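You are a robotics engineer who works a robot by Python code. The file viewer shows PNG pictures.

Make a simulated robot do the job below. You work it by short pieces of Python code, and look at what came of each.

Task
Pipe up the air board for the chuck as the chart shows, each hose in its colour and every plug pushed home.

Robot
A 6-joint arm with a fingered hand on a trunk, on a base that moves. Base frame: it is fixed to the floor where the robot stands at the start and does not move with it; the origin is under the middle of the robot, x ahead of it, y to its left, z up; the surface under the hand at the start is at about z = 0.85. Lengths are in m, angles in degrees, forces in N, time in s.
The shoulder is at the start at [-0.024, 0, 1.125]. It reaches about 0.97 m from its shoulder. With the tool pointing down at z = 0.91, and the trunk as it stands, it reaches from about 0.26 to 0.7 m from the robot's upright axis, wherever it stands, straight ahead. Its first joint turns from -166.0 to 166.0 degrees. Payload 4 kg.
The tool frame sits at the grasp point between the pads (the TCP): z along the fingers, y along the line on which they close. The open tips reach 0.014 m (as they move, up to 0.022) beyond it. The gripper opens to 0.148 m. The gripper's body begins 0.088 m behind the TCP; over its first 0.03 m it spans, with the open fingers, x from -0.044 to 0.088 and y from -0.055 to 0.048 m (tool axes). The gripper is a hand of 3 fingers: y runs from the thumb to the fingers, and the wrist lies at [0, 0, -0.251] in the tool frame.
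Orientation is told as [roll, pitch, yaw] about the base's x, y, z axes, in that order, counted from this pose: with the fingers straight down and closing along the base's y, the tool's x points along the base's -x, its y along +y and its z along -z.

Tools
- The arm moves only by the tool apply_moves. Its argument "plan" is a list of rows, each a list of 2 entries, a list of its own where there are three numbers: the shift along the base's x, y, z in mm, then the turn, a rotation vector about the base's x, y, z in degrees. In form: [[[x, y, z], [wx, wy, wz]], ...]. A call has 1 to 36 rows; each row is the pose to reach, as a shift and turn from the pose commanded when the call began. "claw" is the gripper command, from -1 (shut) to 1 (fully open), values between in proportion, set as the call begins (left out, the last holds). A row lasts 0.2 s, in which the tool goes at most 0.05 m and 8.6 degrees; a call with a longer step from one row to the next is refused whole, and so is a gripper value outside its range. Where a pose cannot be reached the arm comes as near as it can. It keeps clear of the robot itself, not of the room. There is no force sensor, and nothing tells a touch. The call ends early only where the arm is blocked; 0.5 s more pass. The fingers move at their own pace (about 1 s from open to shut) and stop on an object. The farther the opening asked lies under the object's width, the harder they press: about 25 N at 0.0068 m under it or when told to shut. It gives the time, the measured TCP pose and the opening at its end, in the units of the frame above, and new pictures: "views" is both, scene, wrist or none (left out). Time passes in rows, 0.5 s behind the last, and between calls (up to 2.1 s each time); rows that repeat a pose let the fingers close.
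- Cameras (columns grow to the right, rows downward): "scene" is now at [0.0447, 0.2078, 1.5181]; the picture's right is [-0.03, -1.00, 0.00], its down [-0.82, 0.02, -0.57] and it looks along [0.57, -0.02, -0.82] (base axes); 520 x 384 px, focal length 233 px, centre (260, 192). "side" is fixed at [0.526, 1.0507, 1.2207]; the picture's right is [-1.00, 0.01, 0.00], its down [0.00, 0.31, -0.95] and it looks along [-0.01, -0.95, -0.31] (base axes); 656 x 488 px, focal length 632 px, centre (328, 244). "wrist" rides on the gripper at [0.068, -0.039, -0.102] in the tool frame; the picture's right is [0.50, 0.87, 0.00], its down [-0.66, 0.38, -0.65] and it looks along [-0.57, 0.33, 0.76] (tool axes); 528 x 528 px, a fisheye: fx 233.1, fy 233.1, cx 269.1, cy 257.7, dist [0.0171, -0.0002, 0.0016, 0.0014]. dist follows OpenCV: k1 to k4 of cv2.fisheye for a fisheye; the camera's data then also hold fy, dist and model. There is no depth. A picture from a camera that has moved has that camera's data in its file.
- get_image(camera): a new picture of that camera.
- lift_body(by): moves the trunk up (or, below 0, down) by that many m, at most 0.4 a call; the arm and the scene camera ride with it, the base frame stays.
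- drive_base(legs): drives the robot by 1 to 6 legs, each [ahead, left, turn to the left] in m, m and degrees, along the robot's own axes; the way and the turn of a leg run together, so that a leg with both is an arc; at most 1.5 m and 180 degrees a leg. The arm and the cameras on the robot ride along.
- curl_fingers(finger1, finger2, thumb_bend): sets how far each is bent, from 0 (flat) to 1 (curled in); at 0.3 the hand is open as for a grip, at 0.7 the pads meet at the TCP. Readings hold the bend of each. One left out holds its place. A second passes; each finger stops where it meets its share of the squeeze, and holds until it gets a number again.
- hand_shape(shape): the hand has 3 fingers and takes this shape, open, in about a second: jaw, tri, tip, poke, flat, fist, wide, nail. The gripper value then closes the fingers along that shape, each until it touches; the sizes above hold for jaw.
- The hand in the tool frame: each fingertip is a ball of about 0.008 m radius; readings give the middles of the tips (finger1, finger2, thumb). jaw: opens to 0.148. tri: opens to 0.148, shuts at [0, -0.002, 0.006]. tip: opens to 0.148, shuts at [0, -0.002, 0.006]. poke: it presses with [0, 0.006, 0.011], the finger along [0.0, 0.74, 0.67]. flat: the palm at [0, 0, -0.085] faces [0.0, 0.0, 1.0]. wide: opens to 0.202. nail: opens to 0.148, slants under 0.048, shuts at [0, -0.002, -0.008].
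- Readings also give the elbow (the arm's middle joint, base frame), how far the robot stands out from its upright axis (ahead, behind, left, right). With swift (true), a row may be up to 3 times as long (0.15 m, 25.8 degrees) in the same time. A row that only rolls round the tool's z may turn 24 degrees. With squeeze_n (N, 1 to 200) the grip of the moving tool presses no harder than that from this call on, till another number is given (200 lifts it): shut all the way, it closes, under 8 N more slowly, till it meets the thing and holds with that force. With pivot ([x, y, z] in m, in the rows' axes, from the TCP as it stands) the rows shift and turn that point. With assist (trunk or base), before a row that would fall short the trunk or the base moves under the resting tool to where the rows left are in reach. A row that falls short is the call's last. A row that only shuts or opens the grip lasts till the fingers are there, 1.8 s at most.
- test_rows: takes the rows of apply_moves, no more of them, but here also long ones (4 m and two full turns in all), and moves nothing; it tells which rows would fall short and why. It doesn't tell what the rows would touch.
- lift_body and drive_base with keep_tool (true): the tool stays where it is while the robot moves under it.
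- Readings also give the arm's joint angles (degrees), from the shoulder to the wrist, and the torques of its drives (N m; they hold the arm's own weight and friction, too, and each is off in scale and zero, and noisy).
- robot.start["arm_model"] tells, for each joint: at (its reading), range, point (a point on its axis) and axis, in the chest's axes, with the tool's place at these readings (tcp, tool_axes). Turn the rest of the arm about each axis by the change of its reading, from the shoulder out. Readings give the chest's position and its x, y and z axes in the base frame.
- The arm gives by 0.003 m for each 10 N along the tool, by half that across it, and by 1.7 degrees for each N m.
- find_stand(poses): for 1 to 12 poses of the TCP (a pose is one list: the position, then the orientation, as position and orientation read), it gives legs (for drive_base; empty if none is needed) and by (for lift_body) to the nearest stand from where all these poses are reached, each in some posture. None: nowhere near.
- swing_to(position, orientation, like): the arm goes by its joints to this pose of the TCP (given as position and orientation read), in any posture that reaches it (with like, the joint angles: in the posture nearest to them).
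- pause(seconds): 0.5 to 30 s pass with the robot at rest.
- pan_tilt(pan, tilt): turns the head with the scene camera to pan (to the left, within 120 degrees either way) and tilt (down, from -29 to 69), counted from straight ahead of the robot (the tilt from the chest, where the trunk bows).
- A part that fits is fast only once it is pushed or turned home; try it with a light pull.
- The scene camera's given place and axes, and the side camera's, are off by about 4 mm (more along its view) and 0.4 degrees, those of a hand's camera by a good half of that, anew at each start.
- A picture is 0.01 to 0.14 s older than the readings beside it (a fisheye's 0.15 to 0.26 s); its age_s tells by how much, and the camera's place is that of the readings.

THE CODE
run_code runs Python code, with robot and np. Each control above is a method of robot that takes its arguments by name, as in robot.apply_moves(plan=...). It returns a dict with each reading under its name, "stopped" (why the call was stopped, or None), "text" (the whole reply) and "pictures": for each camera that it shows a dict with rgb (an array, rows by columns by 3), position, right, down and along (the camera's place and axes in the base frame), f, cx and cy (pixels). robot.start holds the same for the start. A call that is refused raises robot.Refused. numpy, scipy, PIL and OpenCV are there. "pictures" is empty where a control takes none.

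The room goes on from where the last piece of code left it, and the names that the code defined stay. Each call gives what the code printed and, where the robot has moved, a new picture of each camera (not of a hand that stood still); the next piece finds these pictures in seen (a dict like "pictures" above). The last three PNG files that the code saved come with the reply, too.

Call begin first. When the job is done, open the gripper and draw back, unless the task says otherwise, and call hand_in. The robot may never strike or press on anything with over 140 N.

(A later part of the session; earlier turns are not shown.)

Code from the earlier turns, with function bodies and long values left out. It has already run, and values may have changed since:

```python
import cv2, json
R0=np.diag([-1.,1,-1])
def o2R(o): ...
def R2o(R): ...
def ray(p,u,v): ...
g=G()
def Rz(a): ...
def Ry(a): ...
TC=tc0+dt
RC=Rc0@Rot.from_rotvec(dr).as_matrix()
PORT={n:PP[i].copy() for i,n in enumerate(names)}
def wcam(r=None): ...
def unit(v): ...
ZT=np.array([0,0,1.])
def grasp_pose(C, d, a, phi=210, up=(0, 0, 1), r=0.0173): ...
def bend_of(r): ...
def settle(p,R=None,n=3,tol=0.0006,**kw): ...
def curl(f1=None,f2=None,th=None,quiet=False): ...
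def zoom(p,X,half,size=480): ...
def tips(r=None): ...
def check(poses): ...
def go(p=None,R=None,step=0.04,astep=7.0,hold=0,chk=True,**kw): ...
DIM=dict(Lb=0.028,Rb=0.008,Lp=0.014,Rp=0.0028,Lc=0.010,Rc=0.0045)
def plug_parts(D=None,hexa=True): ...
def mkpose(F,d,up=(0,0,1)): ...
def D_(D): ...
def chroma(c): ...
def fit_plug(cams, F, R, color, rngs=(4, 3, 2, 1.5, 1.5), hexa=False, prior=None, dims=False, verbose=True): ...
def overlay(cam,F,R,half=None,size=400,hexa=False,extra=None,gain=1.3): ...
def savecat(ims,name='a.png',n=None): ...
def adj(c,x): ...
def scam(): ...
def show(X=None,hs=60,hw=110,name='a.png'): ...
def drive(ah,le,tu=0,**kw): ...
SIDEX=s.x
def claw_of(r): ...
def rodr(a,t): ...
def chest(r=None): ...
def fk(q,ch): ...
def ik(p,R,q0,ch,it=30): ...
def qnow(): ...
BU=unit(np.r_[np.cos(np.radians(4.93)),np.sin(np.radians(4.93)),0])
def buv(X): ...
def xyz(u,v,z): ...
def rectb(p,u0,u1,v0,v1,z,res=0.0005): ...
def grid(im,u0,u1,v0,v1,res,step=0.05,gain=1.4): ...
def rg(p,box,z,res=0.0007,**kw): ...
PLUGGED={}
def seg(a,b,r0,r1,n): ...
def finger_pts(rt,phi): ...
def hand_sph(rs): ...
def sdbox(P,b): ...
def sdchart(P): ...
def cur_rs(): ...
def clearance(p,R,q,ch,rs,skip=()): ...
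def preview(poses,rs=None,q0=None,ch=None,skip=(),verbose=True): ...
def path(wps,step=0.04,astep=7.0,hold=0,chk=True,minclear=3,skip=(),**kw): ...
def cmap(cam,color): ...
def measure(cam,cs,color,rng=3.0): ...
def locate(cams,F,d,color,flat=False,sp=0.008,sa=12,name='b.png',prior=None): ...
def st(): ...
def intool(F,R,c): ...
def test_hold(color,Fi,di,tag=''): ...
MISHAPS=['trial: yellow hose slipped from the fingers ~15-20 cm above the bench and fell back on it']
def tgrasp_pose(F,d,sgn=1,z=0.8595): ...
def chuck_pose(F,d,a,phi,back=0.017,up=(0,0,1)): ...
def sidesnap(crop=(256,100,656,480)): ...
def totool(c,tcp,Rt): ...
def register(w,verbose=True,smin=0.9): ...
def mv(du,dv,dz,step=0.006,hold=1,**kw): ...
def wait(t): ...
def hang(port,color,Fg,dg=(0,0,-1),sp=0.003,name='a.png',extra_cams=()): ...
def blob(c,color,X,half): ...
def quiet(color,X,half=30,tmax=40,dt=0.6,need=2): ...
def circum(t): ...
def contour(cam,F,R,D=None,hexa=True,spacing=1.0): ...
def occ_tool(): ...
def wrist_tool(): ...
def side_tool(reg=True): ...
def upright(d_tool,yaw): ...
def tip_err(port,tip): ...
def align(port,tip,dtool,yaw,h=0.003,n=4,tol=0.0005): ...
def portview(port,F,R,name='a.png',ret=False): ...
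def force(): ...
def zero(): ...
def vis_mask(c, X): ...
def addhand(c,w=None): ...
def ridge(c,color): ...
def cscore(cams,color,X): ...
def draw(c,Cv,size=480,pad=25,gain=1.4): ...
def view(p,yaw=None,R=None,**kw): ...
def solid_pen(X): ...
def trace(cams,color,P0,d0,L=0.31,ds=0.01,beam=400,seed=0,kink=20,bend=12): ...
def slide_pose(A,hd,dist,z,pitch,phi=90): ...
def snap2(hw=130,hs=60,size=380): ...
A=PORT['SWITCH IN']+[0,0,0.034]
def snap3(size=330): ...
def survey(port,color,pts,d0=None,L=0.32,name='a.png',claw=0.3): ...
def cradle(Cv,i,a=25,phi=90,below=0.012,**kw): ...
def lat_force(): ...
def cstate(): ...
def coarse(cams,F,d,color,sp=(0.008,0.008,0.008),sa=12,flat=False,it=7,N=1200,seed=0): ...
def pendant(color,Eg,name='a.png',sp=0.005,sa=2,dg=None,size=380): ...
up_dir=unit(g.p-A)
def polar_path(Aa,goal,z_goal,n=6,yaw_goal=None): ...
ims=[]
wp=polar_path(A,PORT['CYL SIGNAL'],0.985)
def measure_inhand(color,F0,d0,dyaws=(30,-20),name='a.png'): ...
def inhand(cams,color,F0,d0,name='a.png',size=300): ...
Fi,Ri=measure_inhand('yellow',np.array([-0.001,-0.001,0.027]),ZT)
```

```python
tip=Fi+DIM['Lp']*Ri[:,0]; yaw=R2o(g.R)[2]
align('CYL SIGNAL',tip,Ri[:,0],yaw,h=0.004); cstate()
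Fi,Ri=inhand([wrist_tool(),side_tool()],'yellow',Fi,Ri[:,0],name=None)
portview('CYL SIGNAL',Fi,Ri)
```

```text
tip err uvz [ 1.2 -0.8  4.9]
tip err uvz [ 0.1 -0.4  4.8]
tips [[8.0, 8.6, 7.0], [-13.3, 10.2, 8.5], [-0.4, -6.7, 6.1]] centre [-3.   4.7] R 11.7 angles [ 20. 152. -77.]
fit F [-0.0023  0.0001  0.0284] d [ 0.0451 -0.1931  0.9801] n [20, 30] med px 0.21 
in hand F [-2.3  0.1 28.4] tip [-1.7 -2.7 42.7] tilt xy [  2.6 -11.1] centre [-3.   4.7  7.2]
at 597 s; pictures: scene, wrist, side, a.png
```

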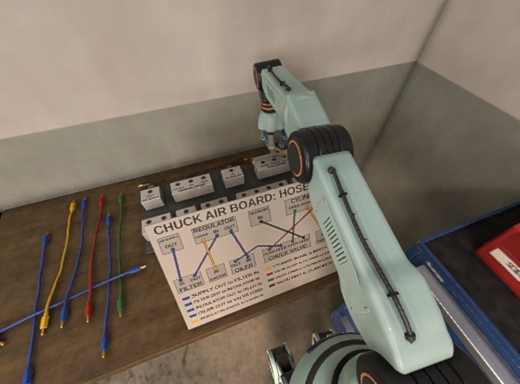

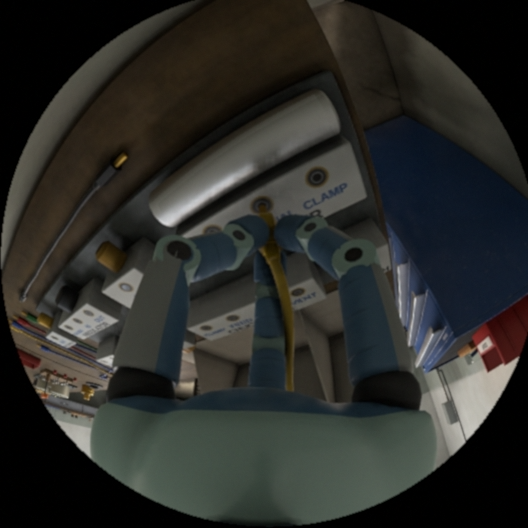

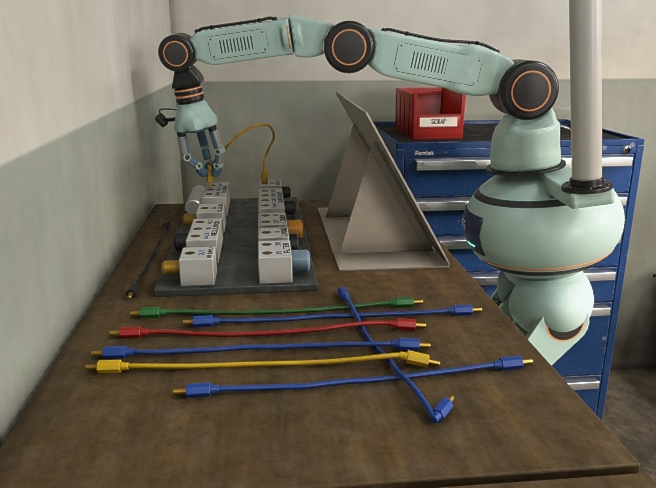

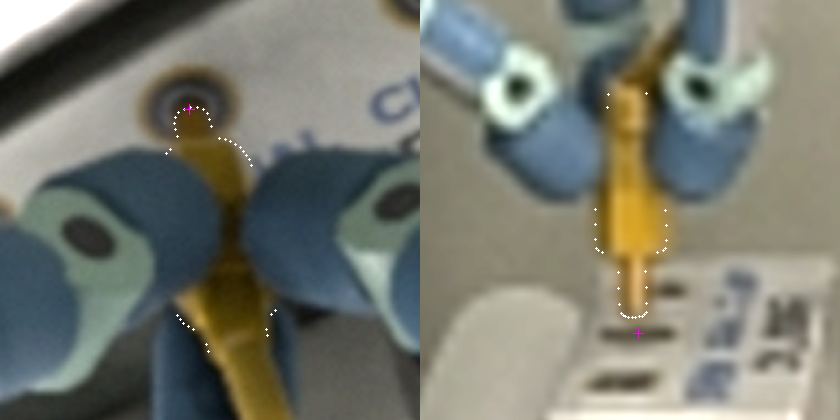

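```python
def insert(port,tip,fmax=21,name='b.png'):
    e=tip_err(port,tip); go(g.p-(e-[0,0,0.0012])*[0.85,0.85,1],hold=2,quiet=True,chk=False); zero(); log=[]; ims=[]; ok=False
    for k in range(22):
        e=tip_err(port,tip); corr=-0.5*e*[1,1,0] if e[2]>-0.003 else np.zeros(3)
        go(g.p+corr+[0,0,-0.002],hold=1,quiet=True,chk=False)
        e=tip_err(port,tip); f=force(); log.append('%.1f/%.0fN(%.1f,%.1f)'%(-e[2]*1000,f,*(buv(e)[:2]*1000)))
        if k%2==0: ims.append(np.clip(zoom(g.w,g.w['tcp']+g.w['Rt']@[0,0,0.014],38,170)*1.7,0,255).astype(np.uint8))
        if e[2]>-0.004 and f>9: print('meets the rim'); break
        if f>fmax or e[2]<-0.0185: ok=e[2]<-0.0135; break
    ims.append(np.clip(zoom(g.w,g.w['tcp']+g.w['Rt']@[0,0,0.014],38,170)*1.7,0,255).astype(np.uint8))
    print(' '.join(log)); print('seated?',ok); cstate()
    if name: savecat(ims,name)
    return ok
tip=Fi+DIM['Lp']*Ri[:,0]
align('CYL SIGNAL',tip,Ri[:,0],yaw,h=0.003)
ok=insert('CYL SIGNAL',tip); print(g.last['joint angles'])
portview('CYL SIGNAL',Fi,Ri)
```

```text
[(-8.7, 'chart', 'upper', 0), (21.5, 'wall', 'cam', 0), (35.2, 'cyl', 'th', 0)]
Traceback (most recent call last):
  File "code77", line 16, in <module>
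    align('CYL SIGNAL',tip,Ri[:,0],yaw,h=0.003)
    ~~~~~^^^^^^^^^^^^^^^^^^^^^^^^^^^^^^^^^^^^^^
  File "code49", line 9, in align
    go(p+[0,0,0.006],R,step=0.01,astep=4,hold=1,quiet=True,minclear=-3)
    ~~^^^^^^^^^^^^^^^^^^^^^^^^^^^^^^^^^^^^^^^^^^^^^^^^^^^^^^^^^^^^^^^^^
  File "code19", line 9, in go
    return path([(p,R)],step,astep,hold,chk,**kw)
  File "code25", line 59, in path
    if pv['clear'][0][0]<minclear: print(pv['clear']); raise RuntimeError('too close')
                                                       ^^^^^^^^^^^^^^^^^^^^^^^^^^^^^^^
RuntimeError: too close
at 597 s; pictures: none, as the robot has not moved
```

```python
s=scam(); d_=ray(s,463.5,232); Xf=s['position']+d_*(-0.306-s['position'][1])/d_[1]; print('trunk front',Xf,buv(Xf),g.last['joint angles'])
go(g.p+[0,0,0.018],step=0.006,quiet=True,chk=False)
p_keep,R_keep=g.p.copy(),g.R.copy()
r=drive(0.03,0,keep_tool=True); print(r['joint angles']); cstate()
```

```text
trunk front [ 0.1991 -0.306   0.8115] [ 0.172  -0.322   0.8115] [0.1, 63.6, 0.0, 26.5, -4.4, 91.1, 144.3]
base [0.1481, -0.306, -0.5] chest [0.0958, -0.3084, 1.127] tcp [0.7697, -0.3304, 0.9704] None
[0.0, 51.9, 0.0, 47.5, -4.4, 81.8, 145.1]
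tips [[8.0, 8.6, 7.0], [-13.3, 10.2, 8.5], [0.4, -6.7, 5.1]] centre [-3.   4.5] R 11.7 angles [ 20. 151. -73.]
at 599 s; pictures: scene, wrist, side
```

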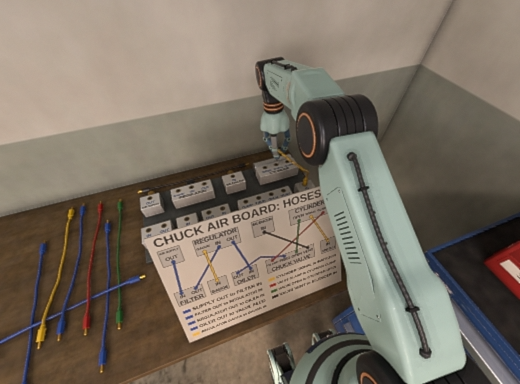

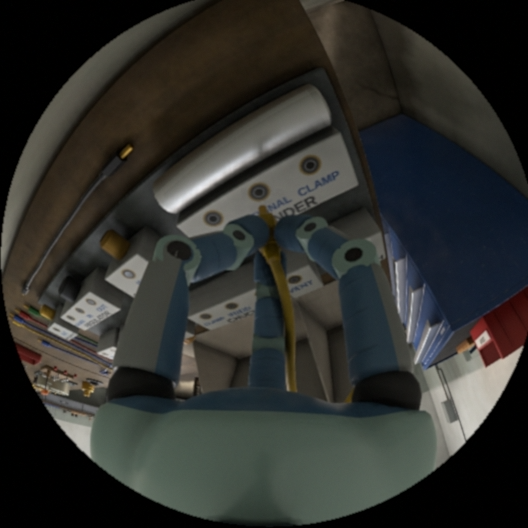

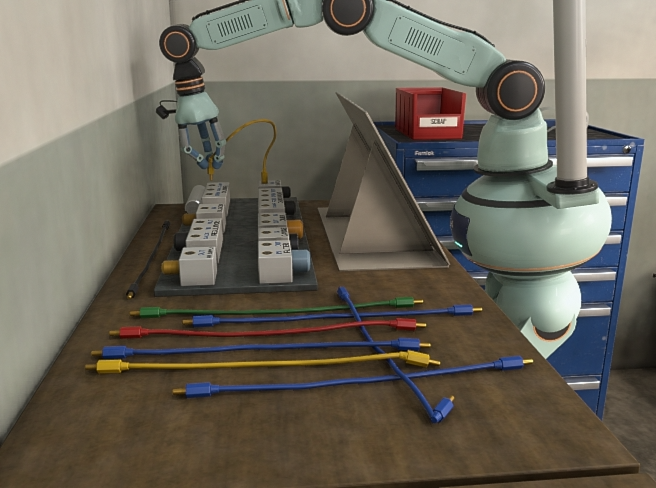

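```python
Fi,Ri=inhand([wrist_tool(),side_tool()],'yellow',Fi,Ri[:,0],name=None); tip=Fi+DIM['Lp']*Ri[:,0]
align('CYL SIGNAL',tip,Ri[:,0],yaw,h=0.003)
ok=insert('CYL SIGNAL',tip); print(g.last['joint angles'])
portview('CYL SIGNAL',Fi,Ri)
```

```text
fit F [-0.0023  0.0005  0.0286] d [ 0.0309 -0.2237  0.9742] n [19, 33] med px 0.24 
in hand F [-2.3  0.5 28.6] tip [-1.9 -2.8 42.8] tilt xy [  1.8 -12.8] centre [-3.   4.5  6.9]
tip err uvz [ 0.9 -0.   1.4]
tip err uvz [-1.   0.7  2.5]
tip err uvz [-0.1  0.4  1.9]
-0.0/1N(0.5,-0.2) 1.6/1N(-0.4,-0.1) 3.3/1N(0.4,-0.1) 3.8/3N(-0.2,0.1) 5.1/5N(-0.6,-0.6) 6.5/4N(-0.1,-0.7) 8.6/5N(-0.1,-0.7) 9.3/7N(-0.4,-0.4) 11.7/4N(-1.1,-0.4) 15.2/5N(0.3,0.2) 16.5/7N(1.8,0.5) 20.5/2N(-0.3,0.2)
seated? True
tips [[10.5, -2.2, 4.9], [-14.9, 7.4, 10.0], [-0.2, -8.7, 6.9]] centre [-1.3  5.1] R 13.8 angles [-32. 170. -86.]
[-0.6, 58.6, 0.0, 41.3, -5.8, 84.1, 146.0]
at 610 s; pictures: scene, wrist, side, b.png, a.png
```

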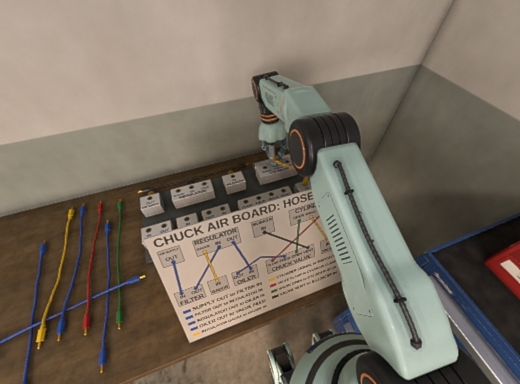

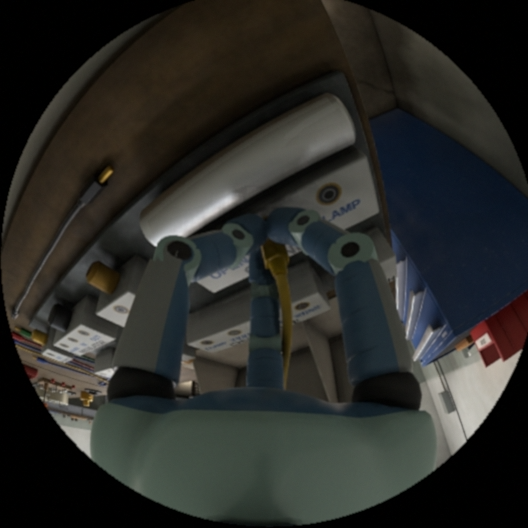

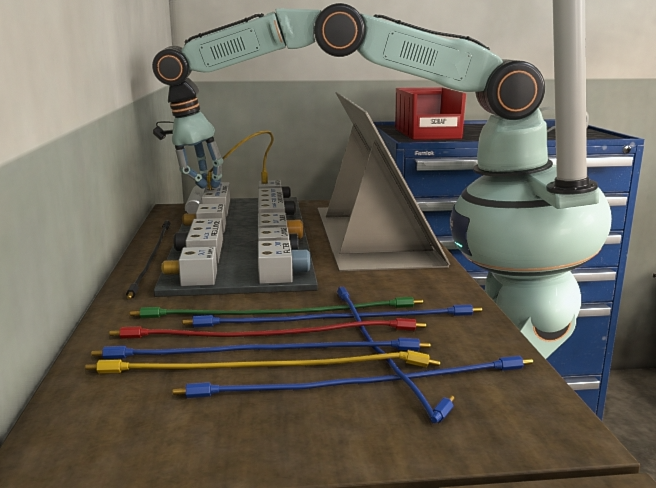

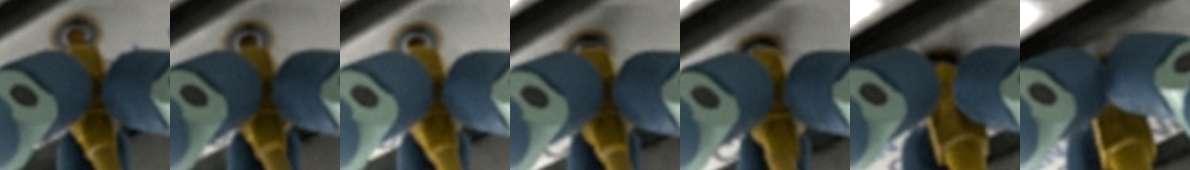

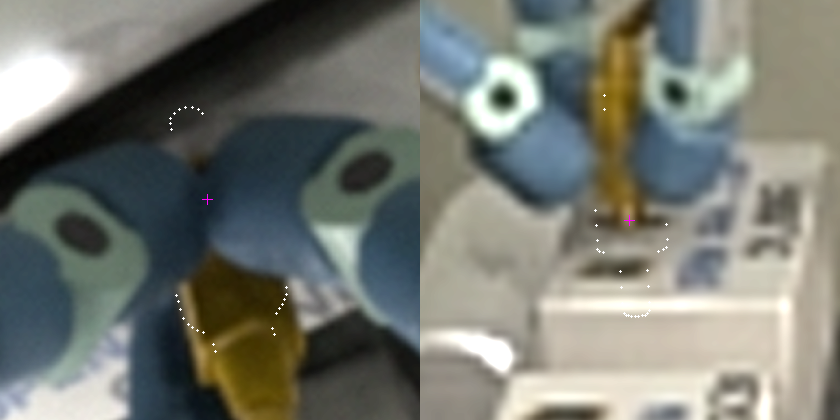

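```python
go(hold=4,claw=claw_of(0.021),quiet=True,chk=False)
go(PORT['CYL SIGNAL']+[0,0,0.029],Rz(yaw)@R0,step=0.004,astep=3,hold=2,quiet=True,chk=False)
def centre_on(port,h,n=3):
    for i in range(n):
        e=tip_err(port,np.array([0,0,0.006]))-[0,0,h-0.006]
        if np.linalg.norm(e)<0.0008: break
        go(g.p-0.85*e,hold=1,quiet=True,chk=False)
    print('centred',(buv(e)*1000).round(1))
centre_on('CYL SIGNAL',0.029)
def seatfit(port,color,h0=0.0,name='a.png',cams=None):
    if cams is None:
        w=register(wcam(),False); s=scam(); oc=occ_tool(); cams=[w,s]
        for c in cams: c['occ']=np.c_[w['tcp']+oc[:,:3]@w['Rt'].T,oc[:,3]]
    X=PORT[port]
    F,R=fit_plug(cams,*mkpose(X+[0,0,h0],[0,0,-1]),color,rngs=(2.5,1.5,1.5),prior=lambda F,R:np.r_[((F+R[:,0]*(F[2]-X[2]))-X)[:2]/0.0002,R[:2,0]/0.02],verbose=False)
    print(port,'gap %.1f mm'%((F[2]-X[2])*1000),'tilt',np.degrees(R[:2,0]).round(1))
    if name: savecat([overlay(c,F,R,size=400,gain=1.6,extra=[X]) for c in cams],name)
    return F[2]-X[2]
gap=seatfit('CYL SIGNAL','yellow',0.005)
```

```text
centred [0.2 0.5 0.2]
CYL SIGNAL gap 6.3 mm tilt [ 4.3 -0.9]
at 614 s; pictures: scene, wrist, side, a.png
```

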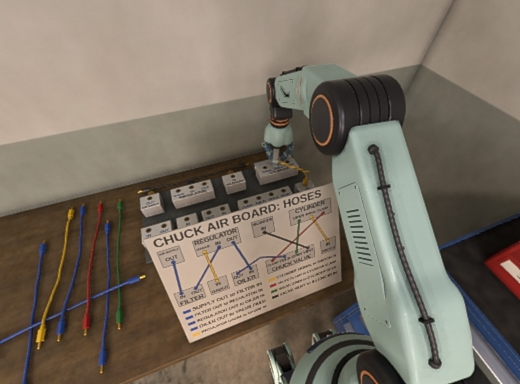

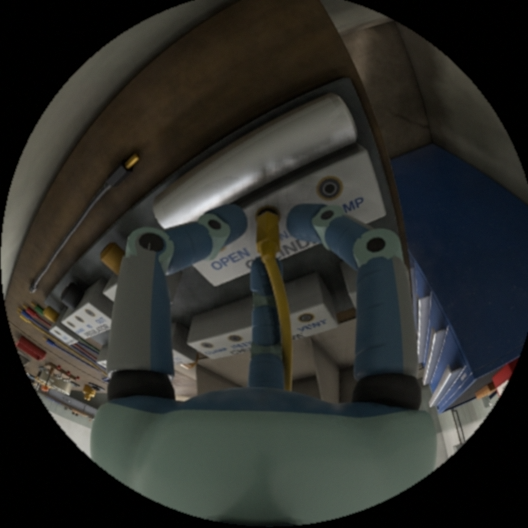

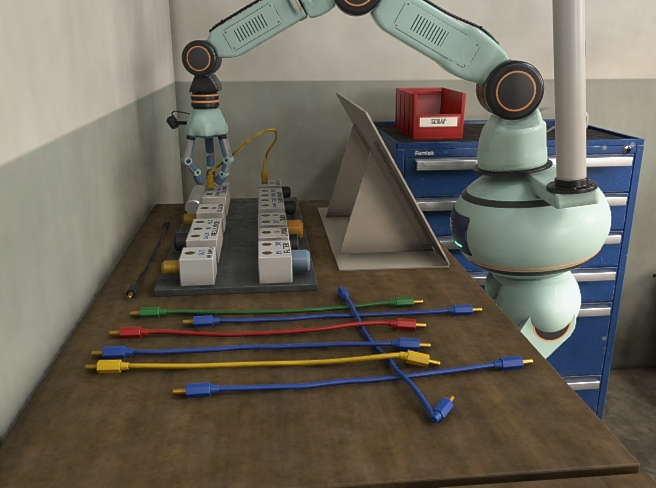

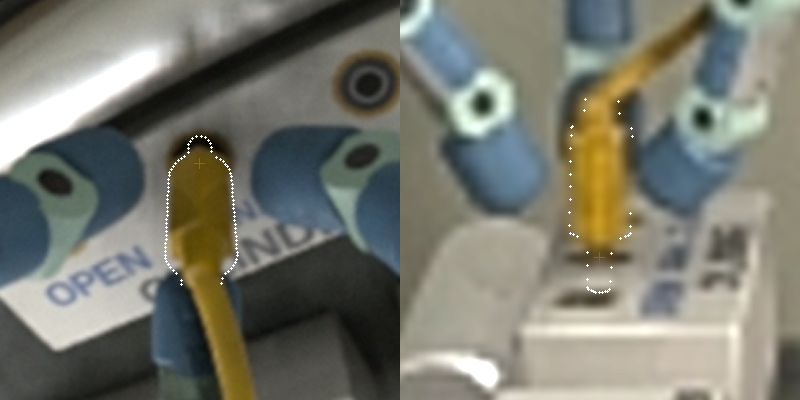

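```python
def push_home(port,gap,squeeze=28,fmax=20,name='b.png'):
    go(hold=5,claw=-1,squeeze_n=squeeze,quiet=True,chk=False); cstate()
    w=register(wcam(),False); tipv=w['Rt'].T@(PORT[port]+[0,0,gap-DIM['Lp']]-w['tcp']); zero(); log=[]; ims=[]
    for k in range(14):
        go(g.p+[0,0,-0.002],hold=1,quiet=True,chk=False)
        e=tip_err(port,tipv); f=force(); log.append('%.1f/%.0fN'%(-e[2]*1000,f))
        if k%2==0: ims.append(np.clip(zoom(g.w,g.w['tcp']+g.w['Rt']@[0,0,0.014],38,170)*1.7,0,255).astype(np.uint8))
        if f>fmax or e[2]<-0.0185: break
    print(' '.join(log)); cstate()
    if name: savecat(ims,name)
    return tipv
def pull_test(port,tipv):
    log=[]
    for k in range(10):
        f=force(); go(g.p+[0,0,0.004 if f>9 else 0.002 if f>2 else 0.0012],hold=1,quiet=True,chk=False); e=tip_err(port,tipv); log.append('%.1f/%.0fN'%(-e[2]*1000,force()))
        if force()<-4: break
    for k in range(6):
        go(g.p+[0,0,-0.0025],hold=0,quiet=True,chk=False); e=tip_err(port,tipv); log.append('%.1f/%.0fN'%(-e[2]*1000,force()))
        if force()>13: break
    print('pull and re-press',' '.join(log))
    go(g.p+[0,0,0.005],hold=0,quiet=True,chk=False)
def release(port,color):
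    go(hold=4,claw=claw_of(0.021),quiet=True,chk=False); PLUGGED[port]=color
    return seatfit(port,color,0.0)
tipv=push_home('CYL SIGNAL',0.0055)
pull_test('CYL SIGNAL',tipv)
gap=release('CYL SIGNAL','yellow')
```

```text
tips [[11.5, 6.3, 5.9], [-10.5, 4.7, 6.2], [-0.4, -11.5, 6.0]] centre [0.9 0.5] R 12.1 angles [ 28. 160. -96.]
9.2/4N 9.2/8N 9.6/10N 10.2/13N 11.3/14N 11.6/16N 14.4/14N 15.7/19N 15.8/21N
tips [[15.4, 1.5, 5.7], [-3.8, 9.2, 3.8], [0.3, -9.9, 4.1]] centre [4.  0.9] R 11.4 angles [   3.  133. -109.]
pull and re-press 15.6/16N 16.1/7N 15.5/3N 15.3/1N 15.4/-0N 15.1/-2N 15.1/-7N 14.7/-3N 15.3/2N 14.9/7N 15.6/12N 15.5/16N
CYL SIGNAL gap -1.7 mm tilt [0.4 1.3]
at 630 s; pictures: scene, wrist, side, b.png, a.png
```

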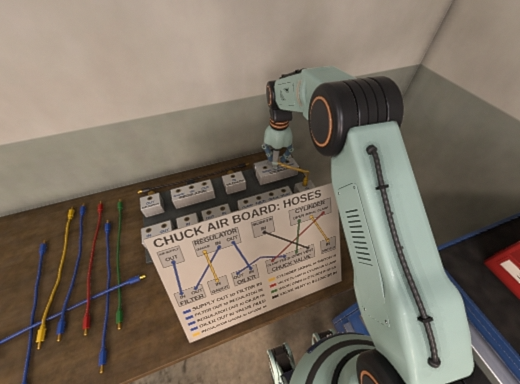

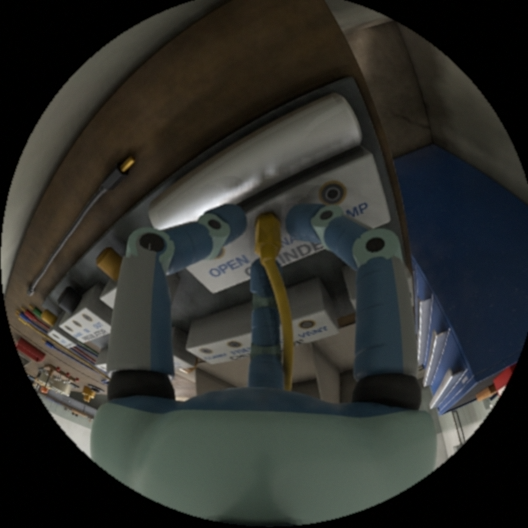

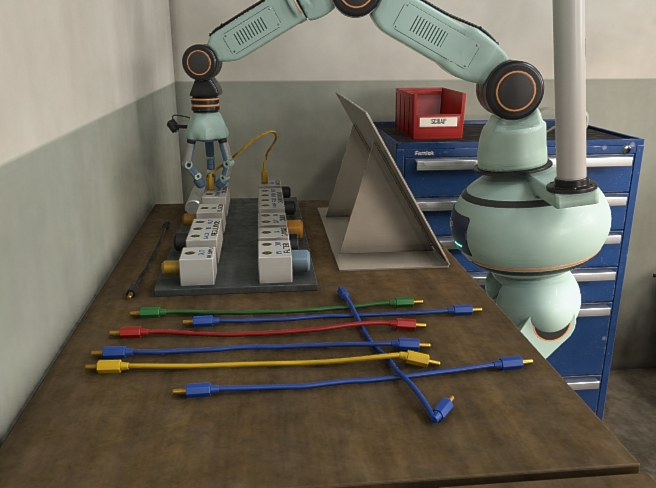

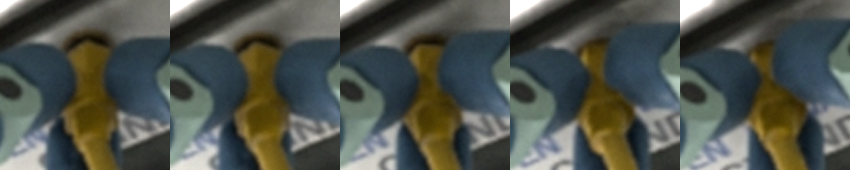

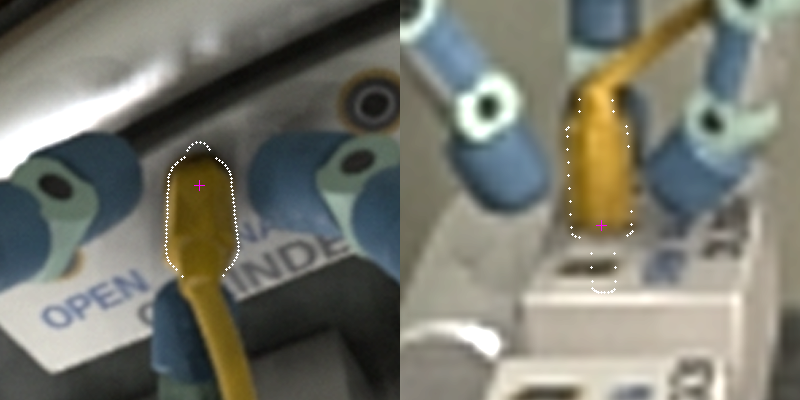

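```python
def withdraw(h=0.10,back=0.012):
    go(g.p+[0,0,0.035]-g.R[:,1]*back*0.5,step=0.008,quiet=True,chk=False)
    go(g.p+[0,0,h-0.035]-g.R[:,1]*back*0.5,step=0.015,quiet=True,chk=False)
withdraw(0.12)
Cy,cams=survey('SWITCH IN','yellow',[(0.69,-0.36,1.09,-210),(0.66,-0.28,1.09,-130),(0.64,-0.36,1.09,-40)],L=0.325)
HOSES={'Y2':Cy}
```

```text
[[616.0, -450.0, 941.0], [615.0, -447.0, 970.0], [614.0, -433.0, 996.0], [615.0, -416.0, 1021.0], [626.0, -399.0, 1043.0], [645.0, -381.0, 1056.0], [672.0, -372.0, 1056.0], [698.0, -371.0, 1041.0], [717.0, -375.0, 1018.0], [728.0, -384.0, 992.0], [733.0, -392.0, 964.0]]
at 640 s; pictures: scene, wrist, side, a.png
```

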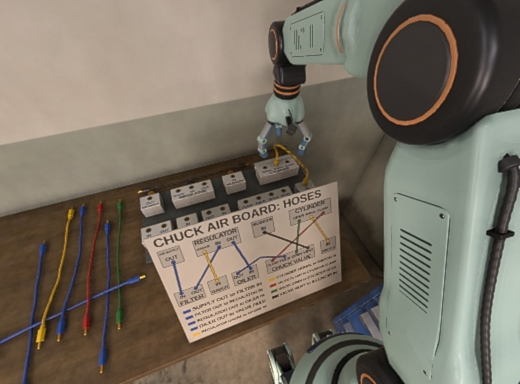

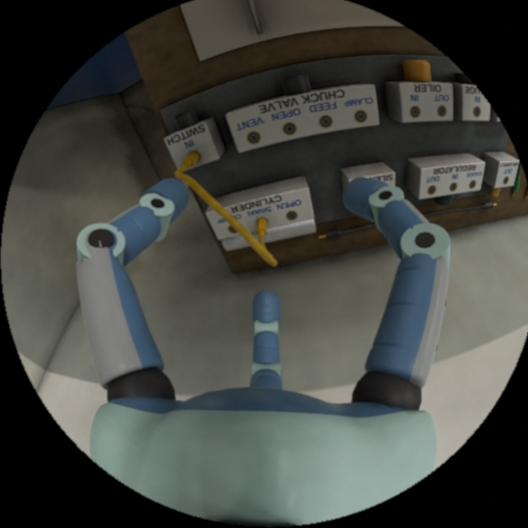

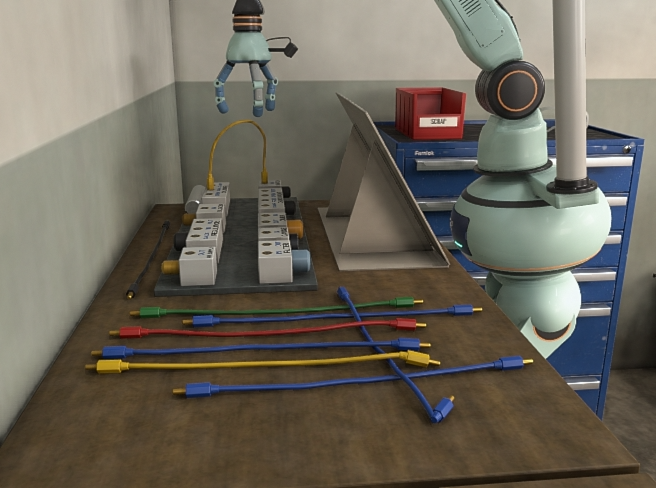

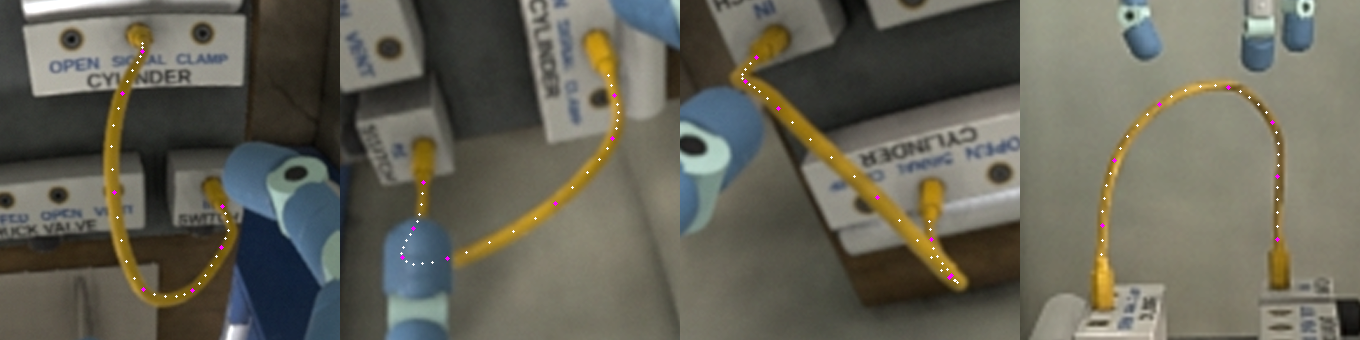

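```python
def save_state():
    import pickle; pickle.dump(dict(PORT=PORT,TC=TC,RC=RC,SIDEX=SIDEX,PLUGGED=PLUGGED,MISHAPS=MISHAPS),open('state.pkl','wb'))
save_state()
go(xyz(0.62,-0.25,1.15),Rz(-40)@R0,quiet=True)
drive(0.0,0.10)
path([(xyz(0.60,0.10,1.15),Rz(-30)@R0),(xyz(0.45,0.22,1.08),Rz(-30)@R0)],quiet=True)
def look_flat(u,v,z=0.96,yaws=(-30,-110),claw=1):
    return [view(xyz(u,v,z),y,**(dict(claw=claw) if k==0 else {})) for k,y in enumerate(yaws)]
cams=look_flat(0.43,0.25)
bx=(0.26,0.60,0.08,0.52)
savecat([rg(c,bx,0.858,0.0007) for c in cams],'a.png')
Fp,Rp=locate(cams,xyz(0.418,0.238,0.858),-BU,'red',flat=True)
```

```text
base [0.1523, -0.2039, -0.1] chest [0.098, -0.206, 1.1285] tcp [0.642, -0.0978, 1.1487] None
fit F [0.3988 0.2746 0.8575] d [-0.9993 -0.0375 -0.0029] n [102, 117] med px 0.34 
  coarse score 1.68 uv [0.4209 0.2393 0.8575]
at 651 s; pictures: scene, wrist, side, a.png, b.png
```

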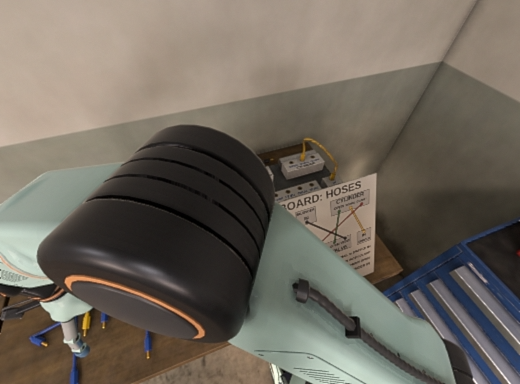

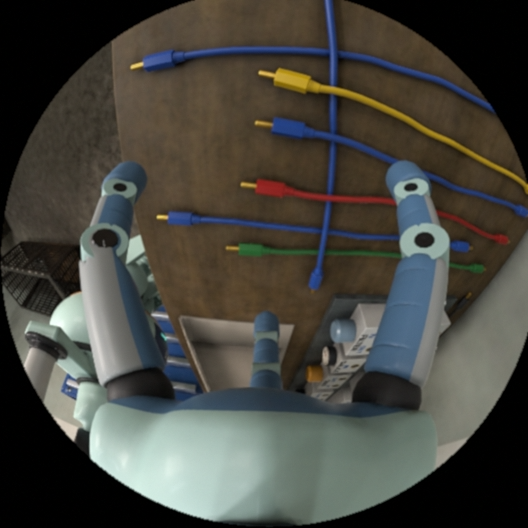

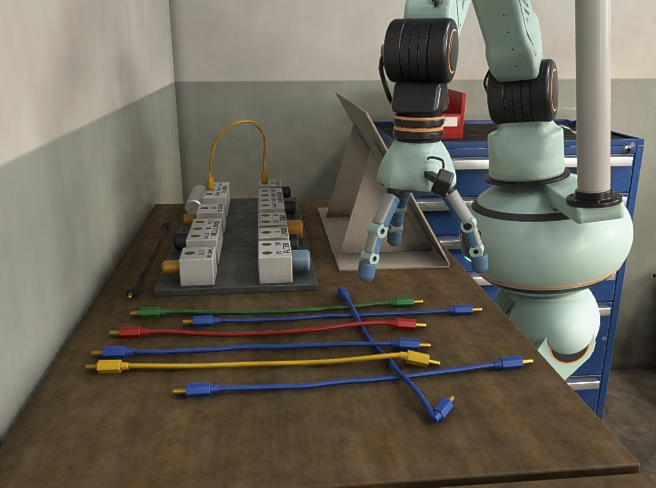

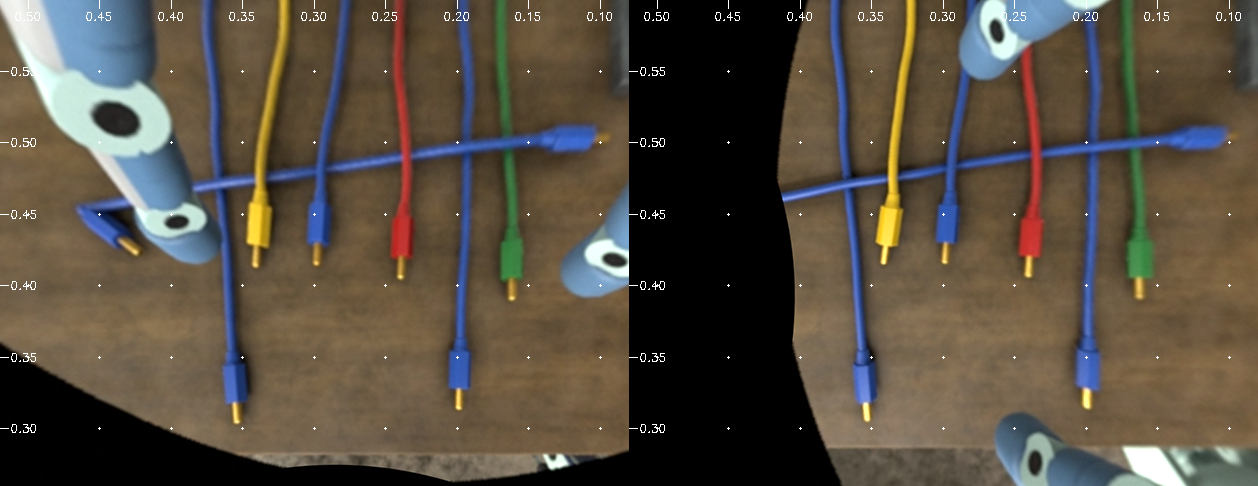

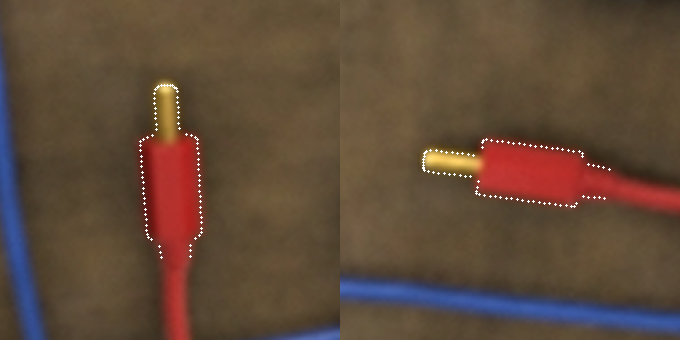

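```python
def tgrab(F,d,sgn=1,ropen=0.028,squeeze=12,**kw):
    pg,Rg=tgrasp_pose(F,d,sgn)
    go(pg+[0,0,0.05],Rg,claw=claw_of(ropen),quiet=True,**kw); go(pg+[0,0,0.008],Rg,step=0.015,hold=1,quiet=True,**kw)
    go(pg,Rg,step=0.004,hold=1,chk=False,quiet=True); go(pg,Rg,hold=5,chk=False,claw=-1,squeeze_n=squeeze,quiet=True); st()
    go(pg+[0,0,0.014],Rg,step=0.007,chk=False,quiet=True); st()
    if g.last['opening']<0.008: raise RuntimeError('not held')
def overhang(v,u=0.19,yaw=5):
    go(xyz(u,v,g.p[2]),Rz(yaw)@R0,step=0.015,quiet=True,minclear=-2); st()
    go(xyz(u+0.003,v,0.838),Ry(-22)@Rz(yaw)@R0,step=0.01,astep=5,hold=1,quiet=True)
    go(hold=4,claw=claw_of(0.04),chk=False,quiet=True)
    go(xyz(u+0.01,v,0.91),Rz(yaw)@R0,step=0.02,hold=1,claw=0.3,quiet=True); wait(1)
    wa=wcam(); sa=scam(); go(xyz(u+0.01,v+0.015,0.90),Rz(-100)@R0,hold=2,quiet=True); wb=wcam()
    return [wa,wb,sa]
tgrab(Fp,Rp[:,0])
cams=overhang(0.275)
Fp,Rp=locate(cams,xyz(0.19,0.275,0.815),-BU*0.85+[0,0,-0.53],'red',sp=0.012,sa=15)
```

```text
tips(tool) [[8.1, 5.9, 3.0], [-13.1, 8.4, 5.4], [-0.1, -17.0, 5.9]] open 0.0182 tq [-2.32, -20.79, 0.34, -4.23, 0.16, 0.42, -0.02]
tips(tool) [[8.0, 5.6, 3.9], [-7.1, 5.8, 2.4], [-0.2, -11.7, 3.8]] open 0.0156 tq [-2.43, -22.38, 0.43, -5.52, 0.15, 0.17, 0.03]
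would fall short: row 16, 17 (row 16: the arm would meet the robot's body; short by 0.013 m and 0.0 degrees; no clear posture reaches the last pose from here; it does with the base -0.071 m ahead and 0.071 to the left; it does with the tool turned by [-15.0, -1.0, 0.0] degrees about the base axes; with assist the robot looks for a place from which the rows are in reach)
fingertips at the last pose, as now bent (base frame): [[0.158, 0.295, 0.874], [0.173, 0.295, 0.876], [0.167, 0.278, 0.874]]
Traceback (most recent call last):
  File "code84", line 16, in <module>
    cams=overhang(0.275)
  File "code84", line 9, in overhang
    go(xyz(u,v,g.p[2]),Rz(yaw)@R0,step=0.015,quiet=True,minclear=-2); st()
    ~~^^^^^^^^^^^^^^^^^^^^^^^^^^^^^^^^^^^^^^^^^^^^^^^^^^^^^^^^^^^^^^
  File "code19", line 9, in go
    return path([(p,R)],step,astep,hold,chk,**kw)
  File "code25", line 61, in path
    if not ok: print(t); raise RuntimeError('out of reach')
                         ^^^^^^^^^^^^^^^^^^^^^^^^^^^^^^^^^^
RuntimeError: out of reach
at 659 s; pictures: scene, wrist, side
```

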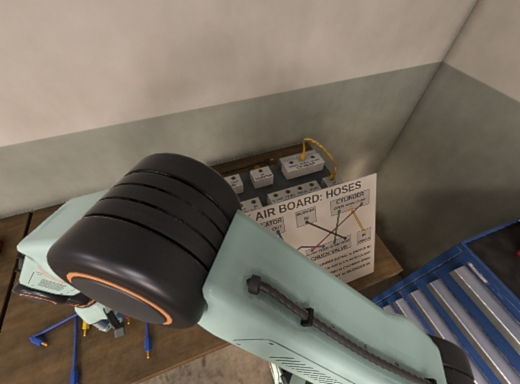

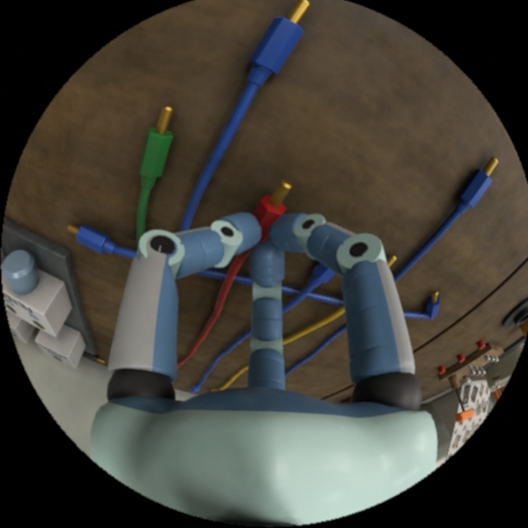

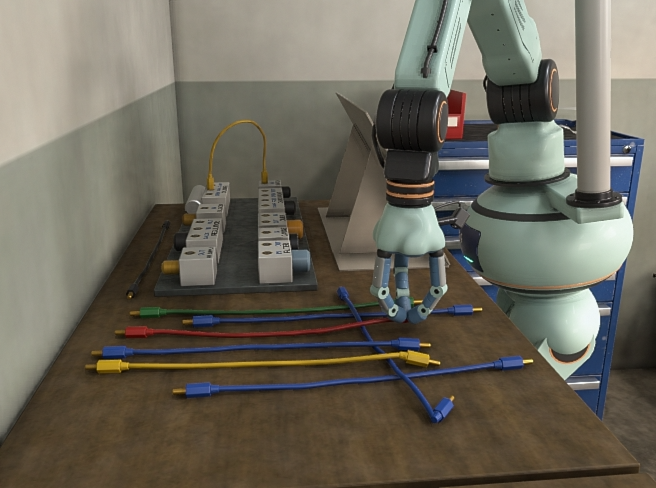

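```python
drive(-0.09,0.0,keep_tool=True); st()
cams=overhang(0.275)
Fp,Rp=locate(cams,xyz(0.19,0.275,0.815),-BU*0.85+[0,0,-0.53],'red',sp=0.012,sa=15)
```

```text
base [0.0575, -0.2059, -0.4] chest [0.0051, -0.2056, 1.1283] tcp [0.4107, 0.2788, 0.8781] None
tips(tool) [[7.3, 5.8, 4.0], [-4.7, 4.4, 2.3], [-0.7, -11.3, 4.1]] open 0.0128 tq [-2.04, -24.42, 0.2, -5.61, 0.08, -0.06, 0.04]
tips(tool) [[7.3, 5.8, 4.0], [-4.7, 4.4, 2.3], [-0.7, -11.3, 4.1]] open 0.0128 tq [-2.23, -20.63, 0.61, -4.83, 0.16, 0.14, 0.0]
fit F [0.1695 0.3028 0.7781] d [-0.7538 -0.0041 -0.6571] n [71, 76, 37] med px 0.39 
  coarse score 0.98 uv [0.1949 0.2871 0.7781]
at 675 s; pictures: scene, wrist, side, b.png
```

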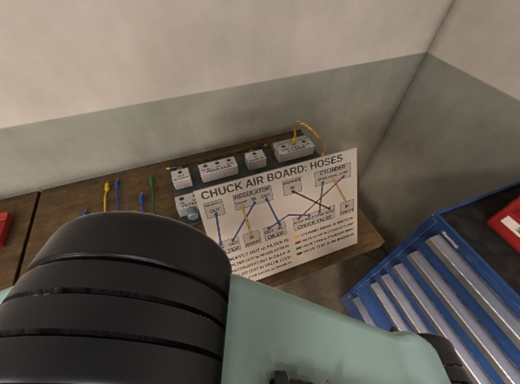

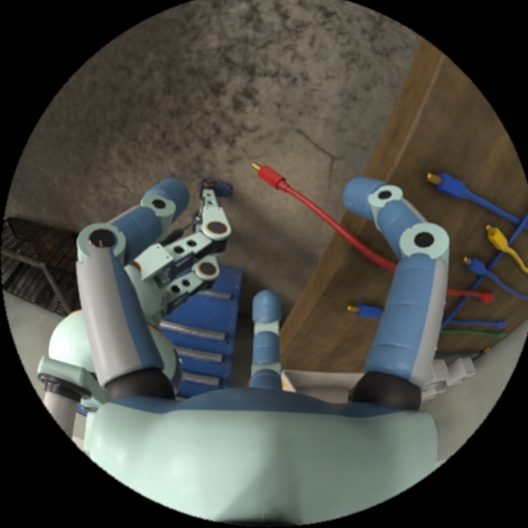

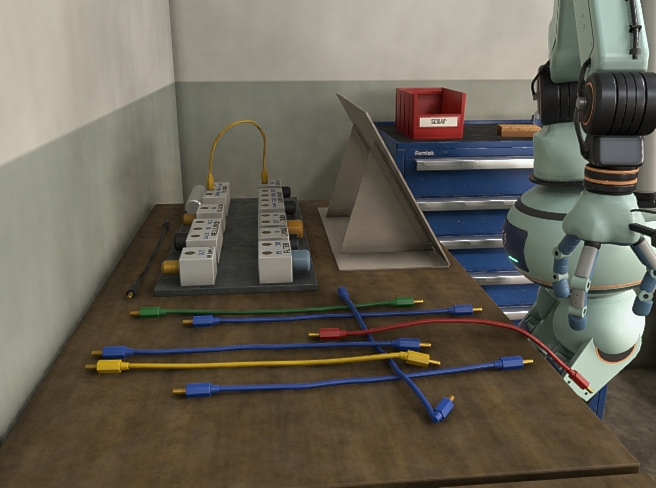

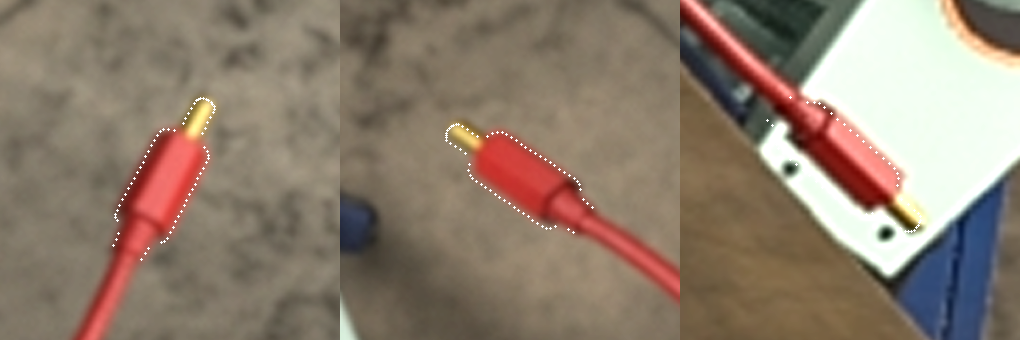

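```python
def edge_approach(F,d,color,phi=90,back=0.017):
    for a in (16,19,22,25,28,31,34):
        pg,Rg=chuck_pose(F,d,a,phi,back); c=clearance(pg,Rg,None,None,[0.021]*3)[0]
        if c[0]>=1.0: break
    print('a',a,c); upv=unit(ZT-d*d[2])
    pre=pg+0.03*upv+[0,0,0.04]
    go(pre,Rg,claw=claw_of(0.021),quiet=True); go(pg+0.025*upv,Rg,step=0.015,hold=1,quiet=True); go(pg,Rg,step=0.006,hold=3,minclear=-2,quiet=True)
    cams=[wrist_tool(),side_tool(False)]; c0=dict(tcp=np.array(g.last['position']),Rt=o2R(g.last['orientation']))
    Ft,dt_=c0['Rt'].T@(F-c0['tcp']),c0['Rt'].T@d
    F2,R2=locate(cams,Ft,dt_,color,sp=0.002,sa=3,name='a.png')
    e=F2-back*R2[:,0]-[0,0,0.006]; print('grip point off by',(e*1000).round(1),'by readings',((Ft-back*dt_-[0,0,0.006])*1000).round(1))
    return e,F2,R2
e,F2,R2=edge_approach(Fp,Rp[:,0],'red')
```

```text
a 22 (1.9, 'table', 'f1')
fit F [ 0.0056 -0.0106  0.0225] d [ 0.0644 -0.3332  0.9407] n [103, 27] med px 0.51 
  coarse score 0.86 uv [ 0.0047 -0.011   0.0225]
grip point off by [ 4.5 -4.9  0.5] by readings [-1.  -0.   0.7]
at 679 s; pictures: scene, wrist, side, a.png
```

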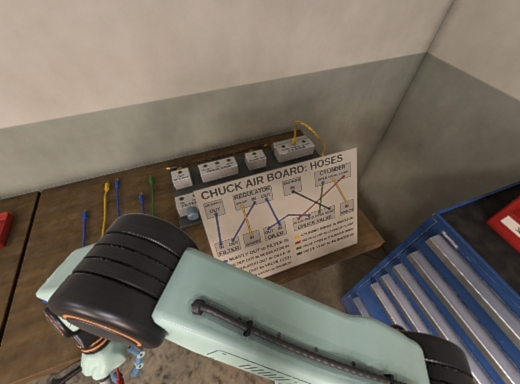

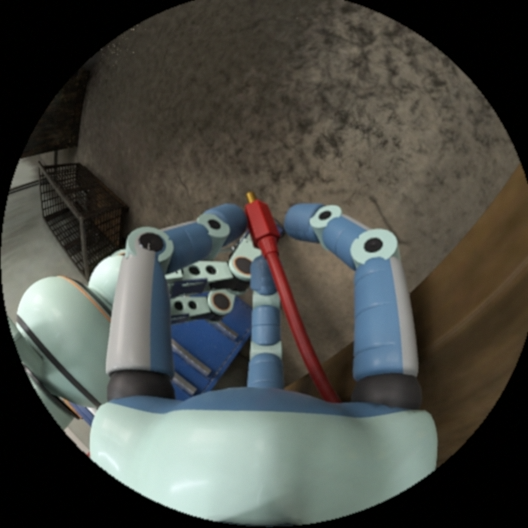

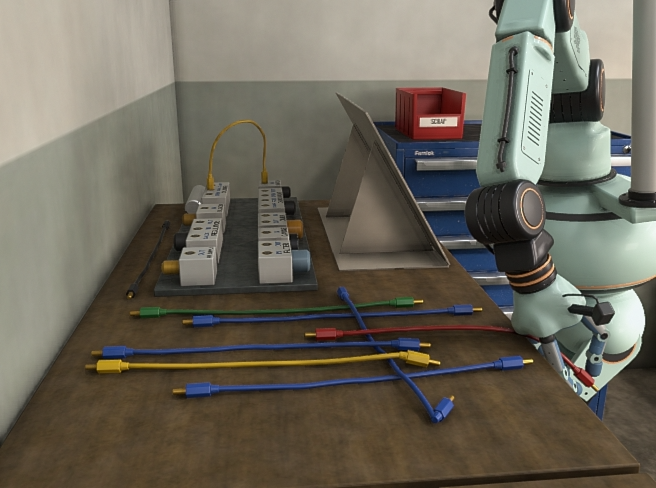

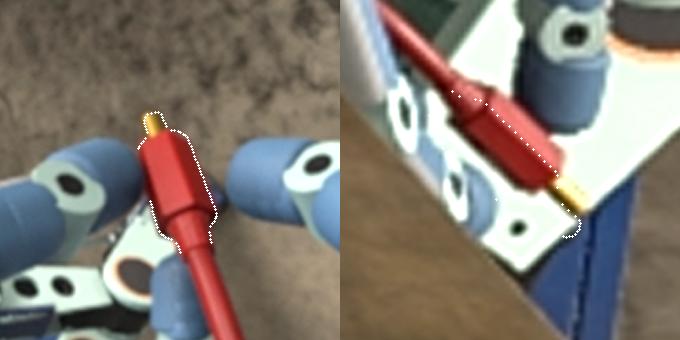

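```python
def refit_tool(color,Ft,dt_,back=0.017,sp=0.004,sa=6,name='a.png',reg=False):
    cams=[wrist_tool(),side_tool(reg)]
    F2,R2=locate(cams,Ft,dt_,color,sp=sp,sa=sa,name=name)
    e=F2-back*R2[:,0]-[0,0,0.006]; print('grip point off by',(e*1000).round(1)); return e,F2,R2
e,F2,R2=refit_tool('red',F2+[0.002,-0.004,-0.003],R2[:,0],name='b.png')
go(g.p+g.R@(e*0.8),step=0.003,hold=4,quiet=True,minclear=-2)
e,F2,R2=refit_tool('red',F2-e*0.8,R2[:,0])
```

```text
fit F [ 0.0078 -0.0114  0.0168] d [-0.0414 -0.2417  0.9695] n [114, 41] med px 0.48 
  coarse score 1.24 uv [ 0.0067 -0.0121  0.0168]
grip point off by [ 8.5 -7.3 -5.6]
fit F [-0.0038 -0.0017  0.0274] d [-0.0217 -0.2917  0.9563] n [87, 9] med px 0.34 
  coarse score 1.06 uv [-0.0039 -0.0014  0.0274]
grip point off by [-3.4  3.2  5.2]
at 681 s; pictures: scene, wrist, side, b.png, a.png
```

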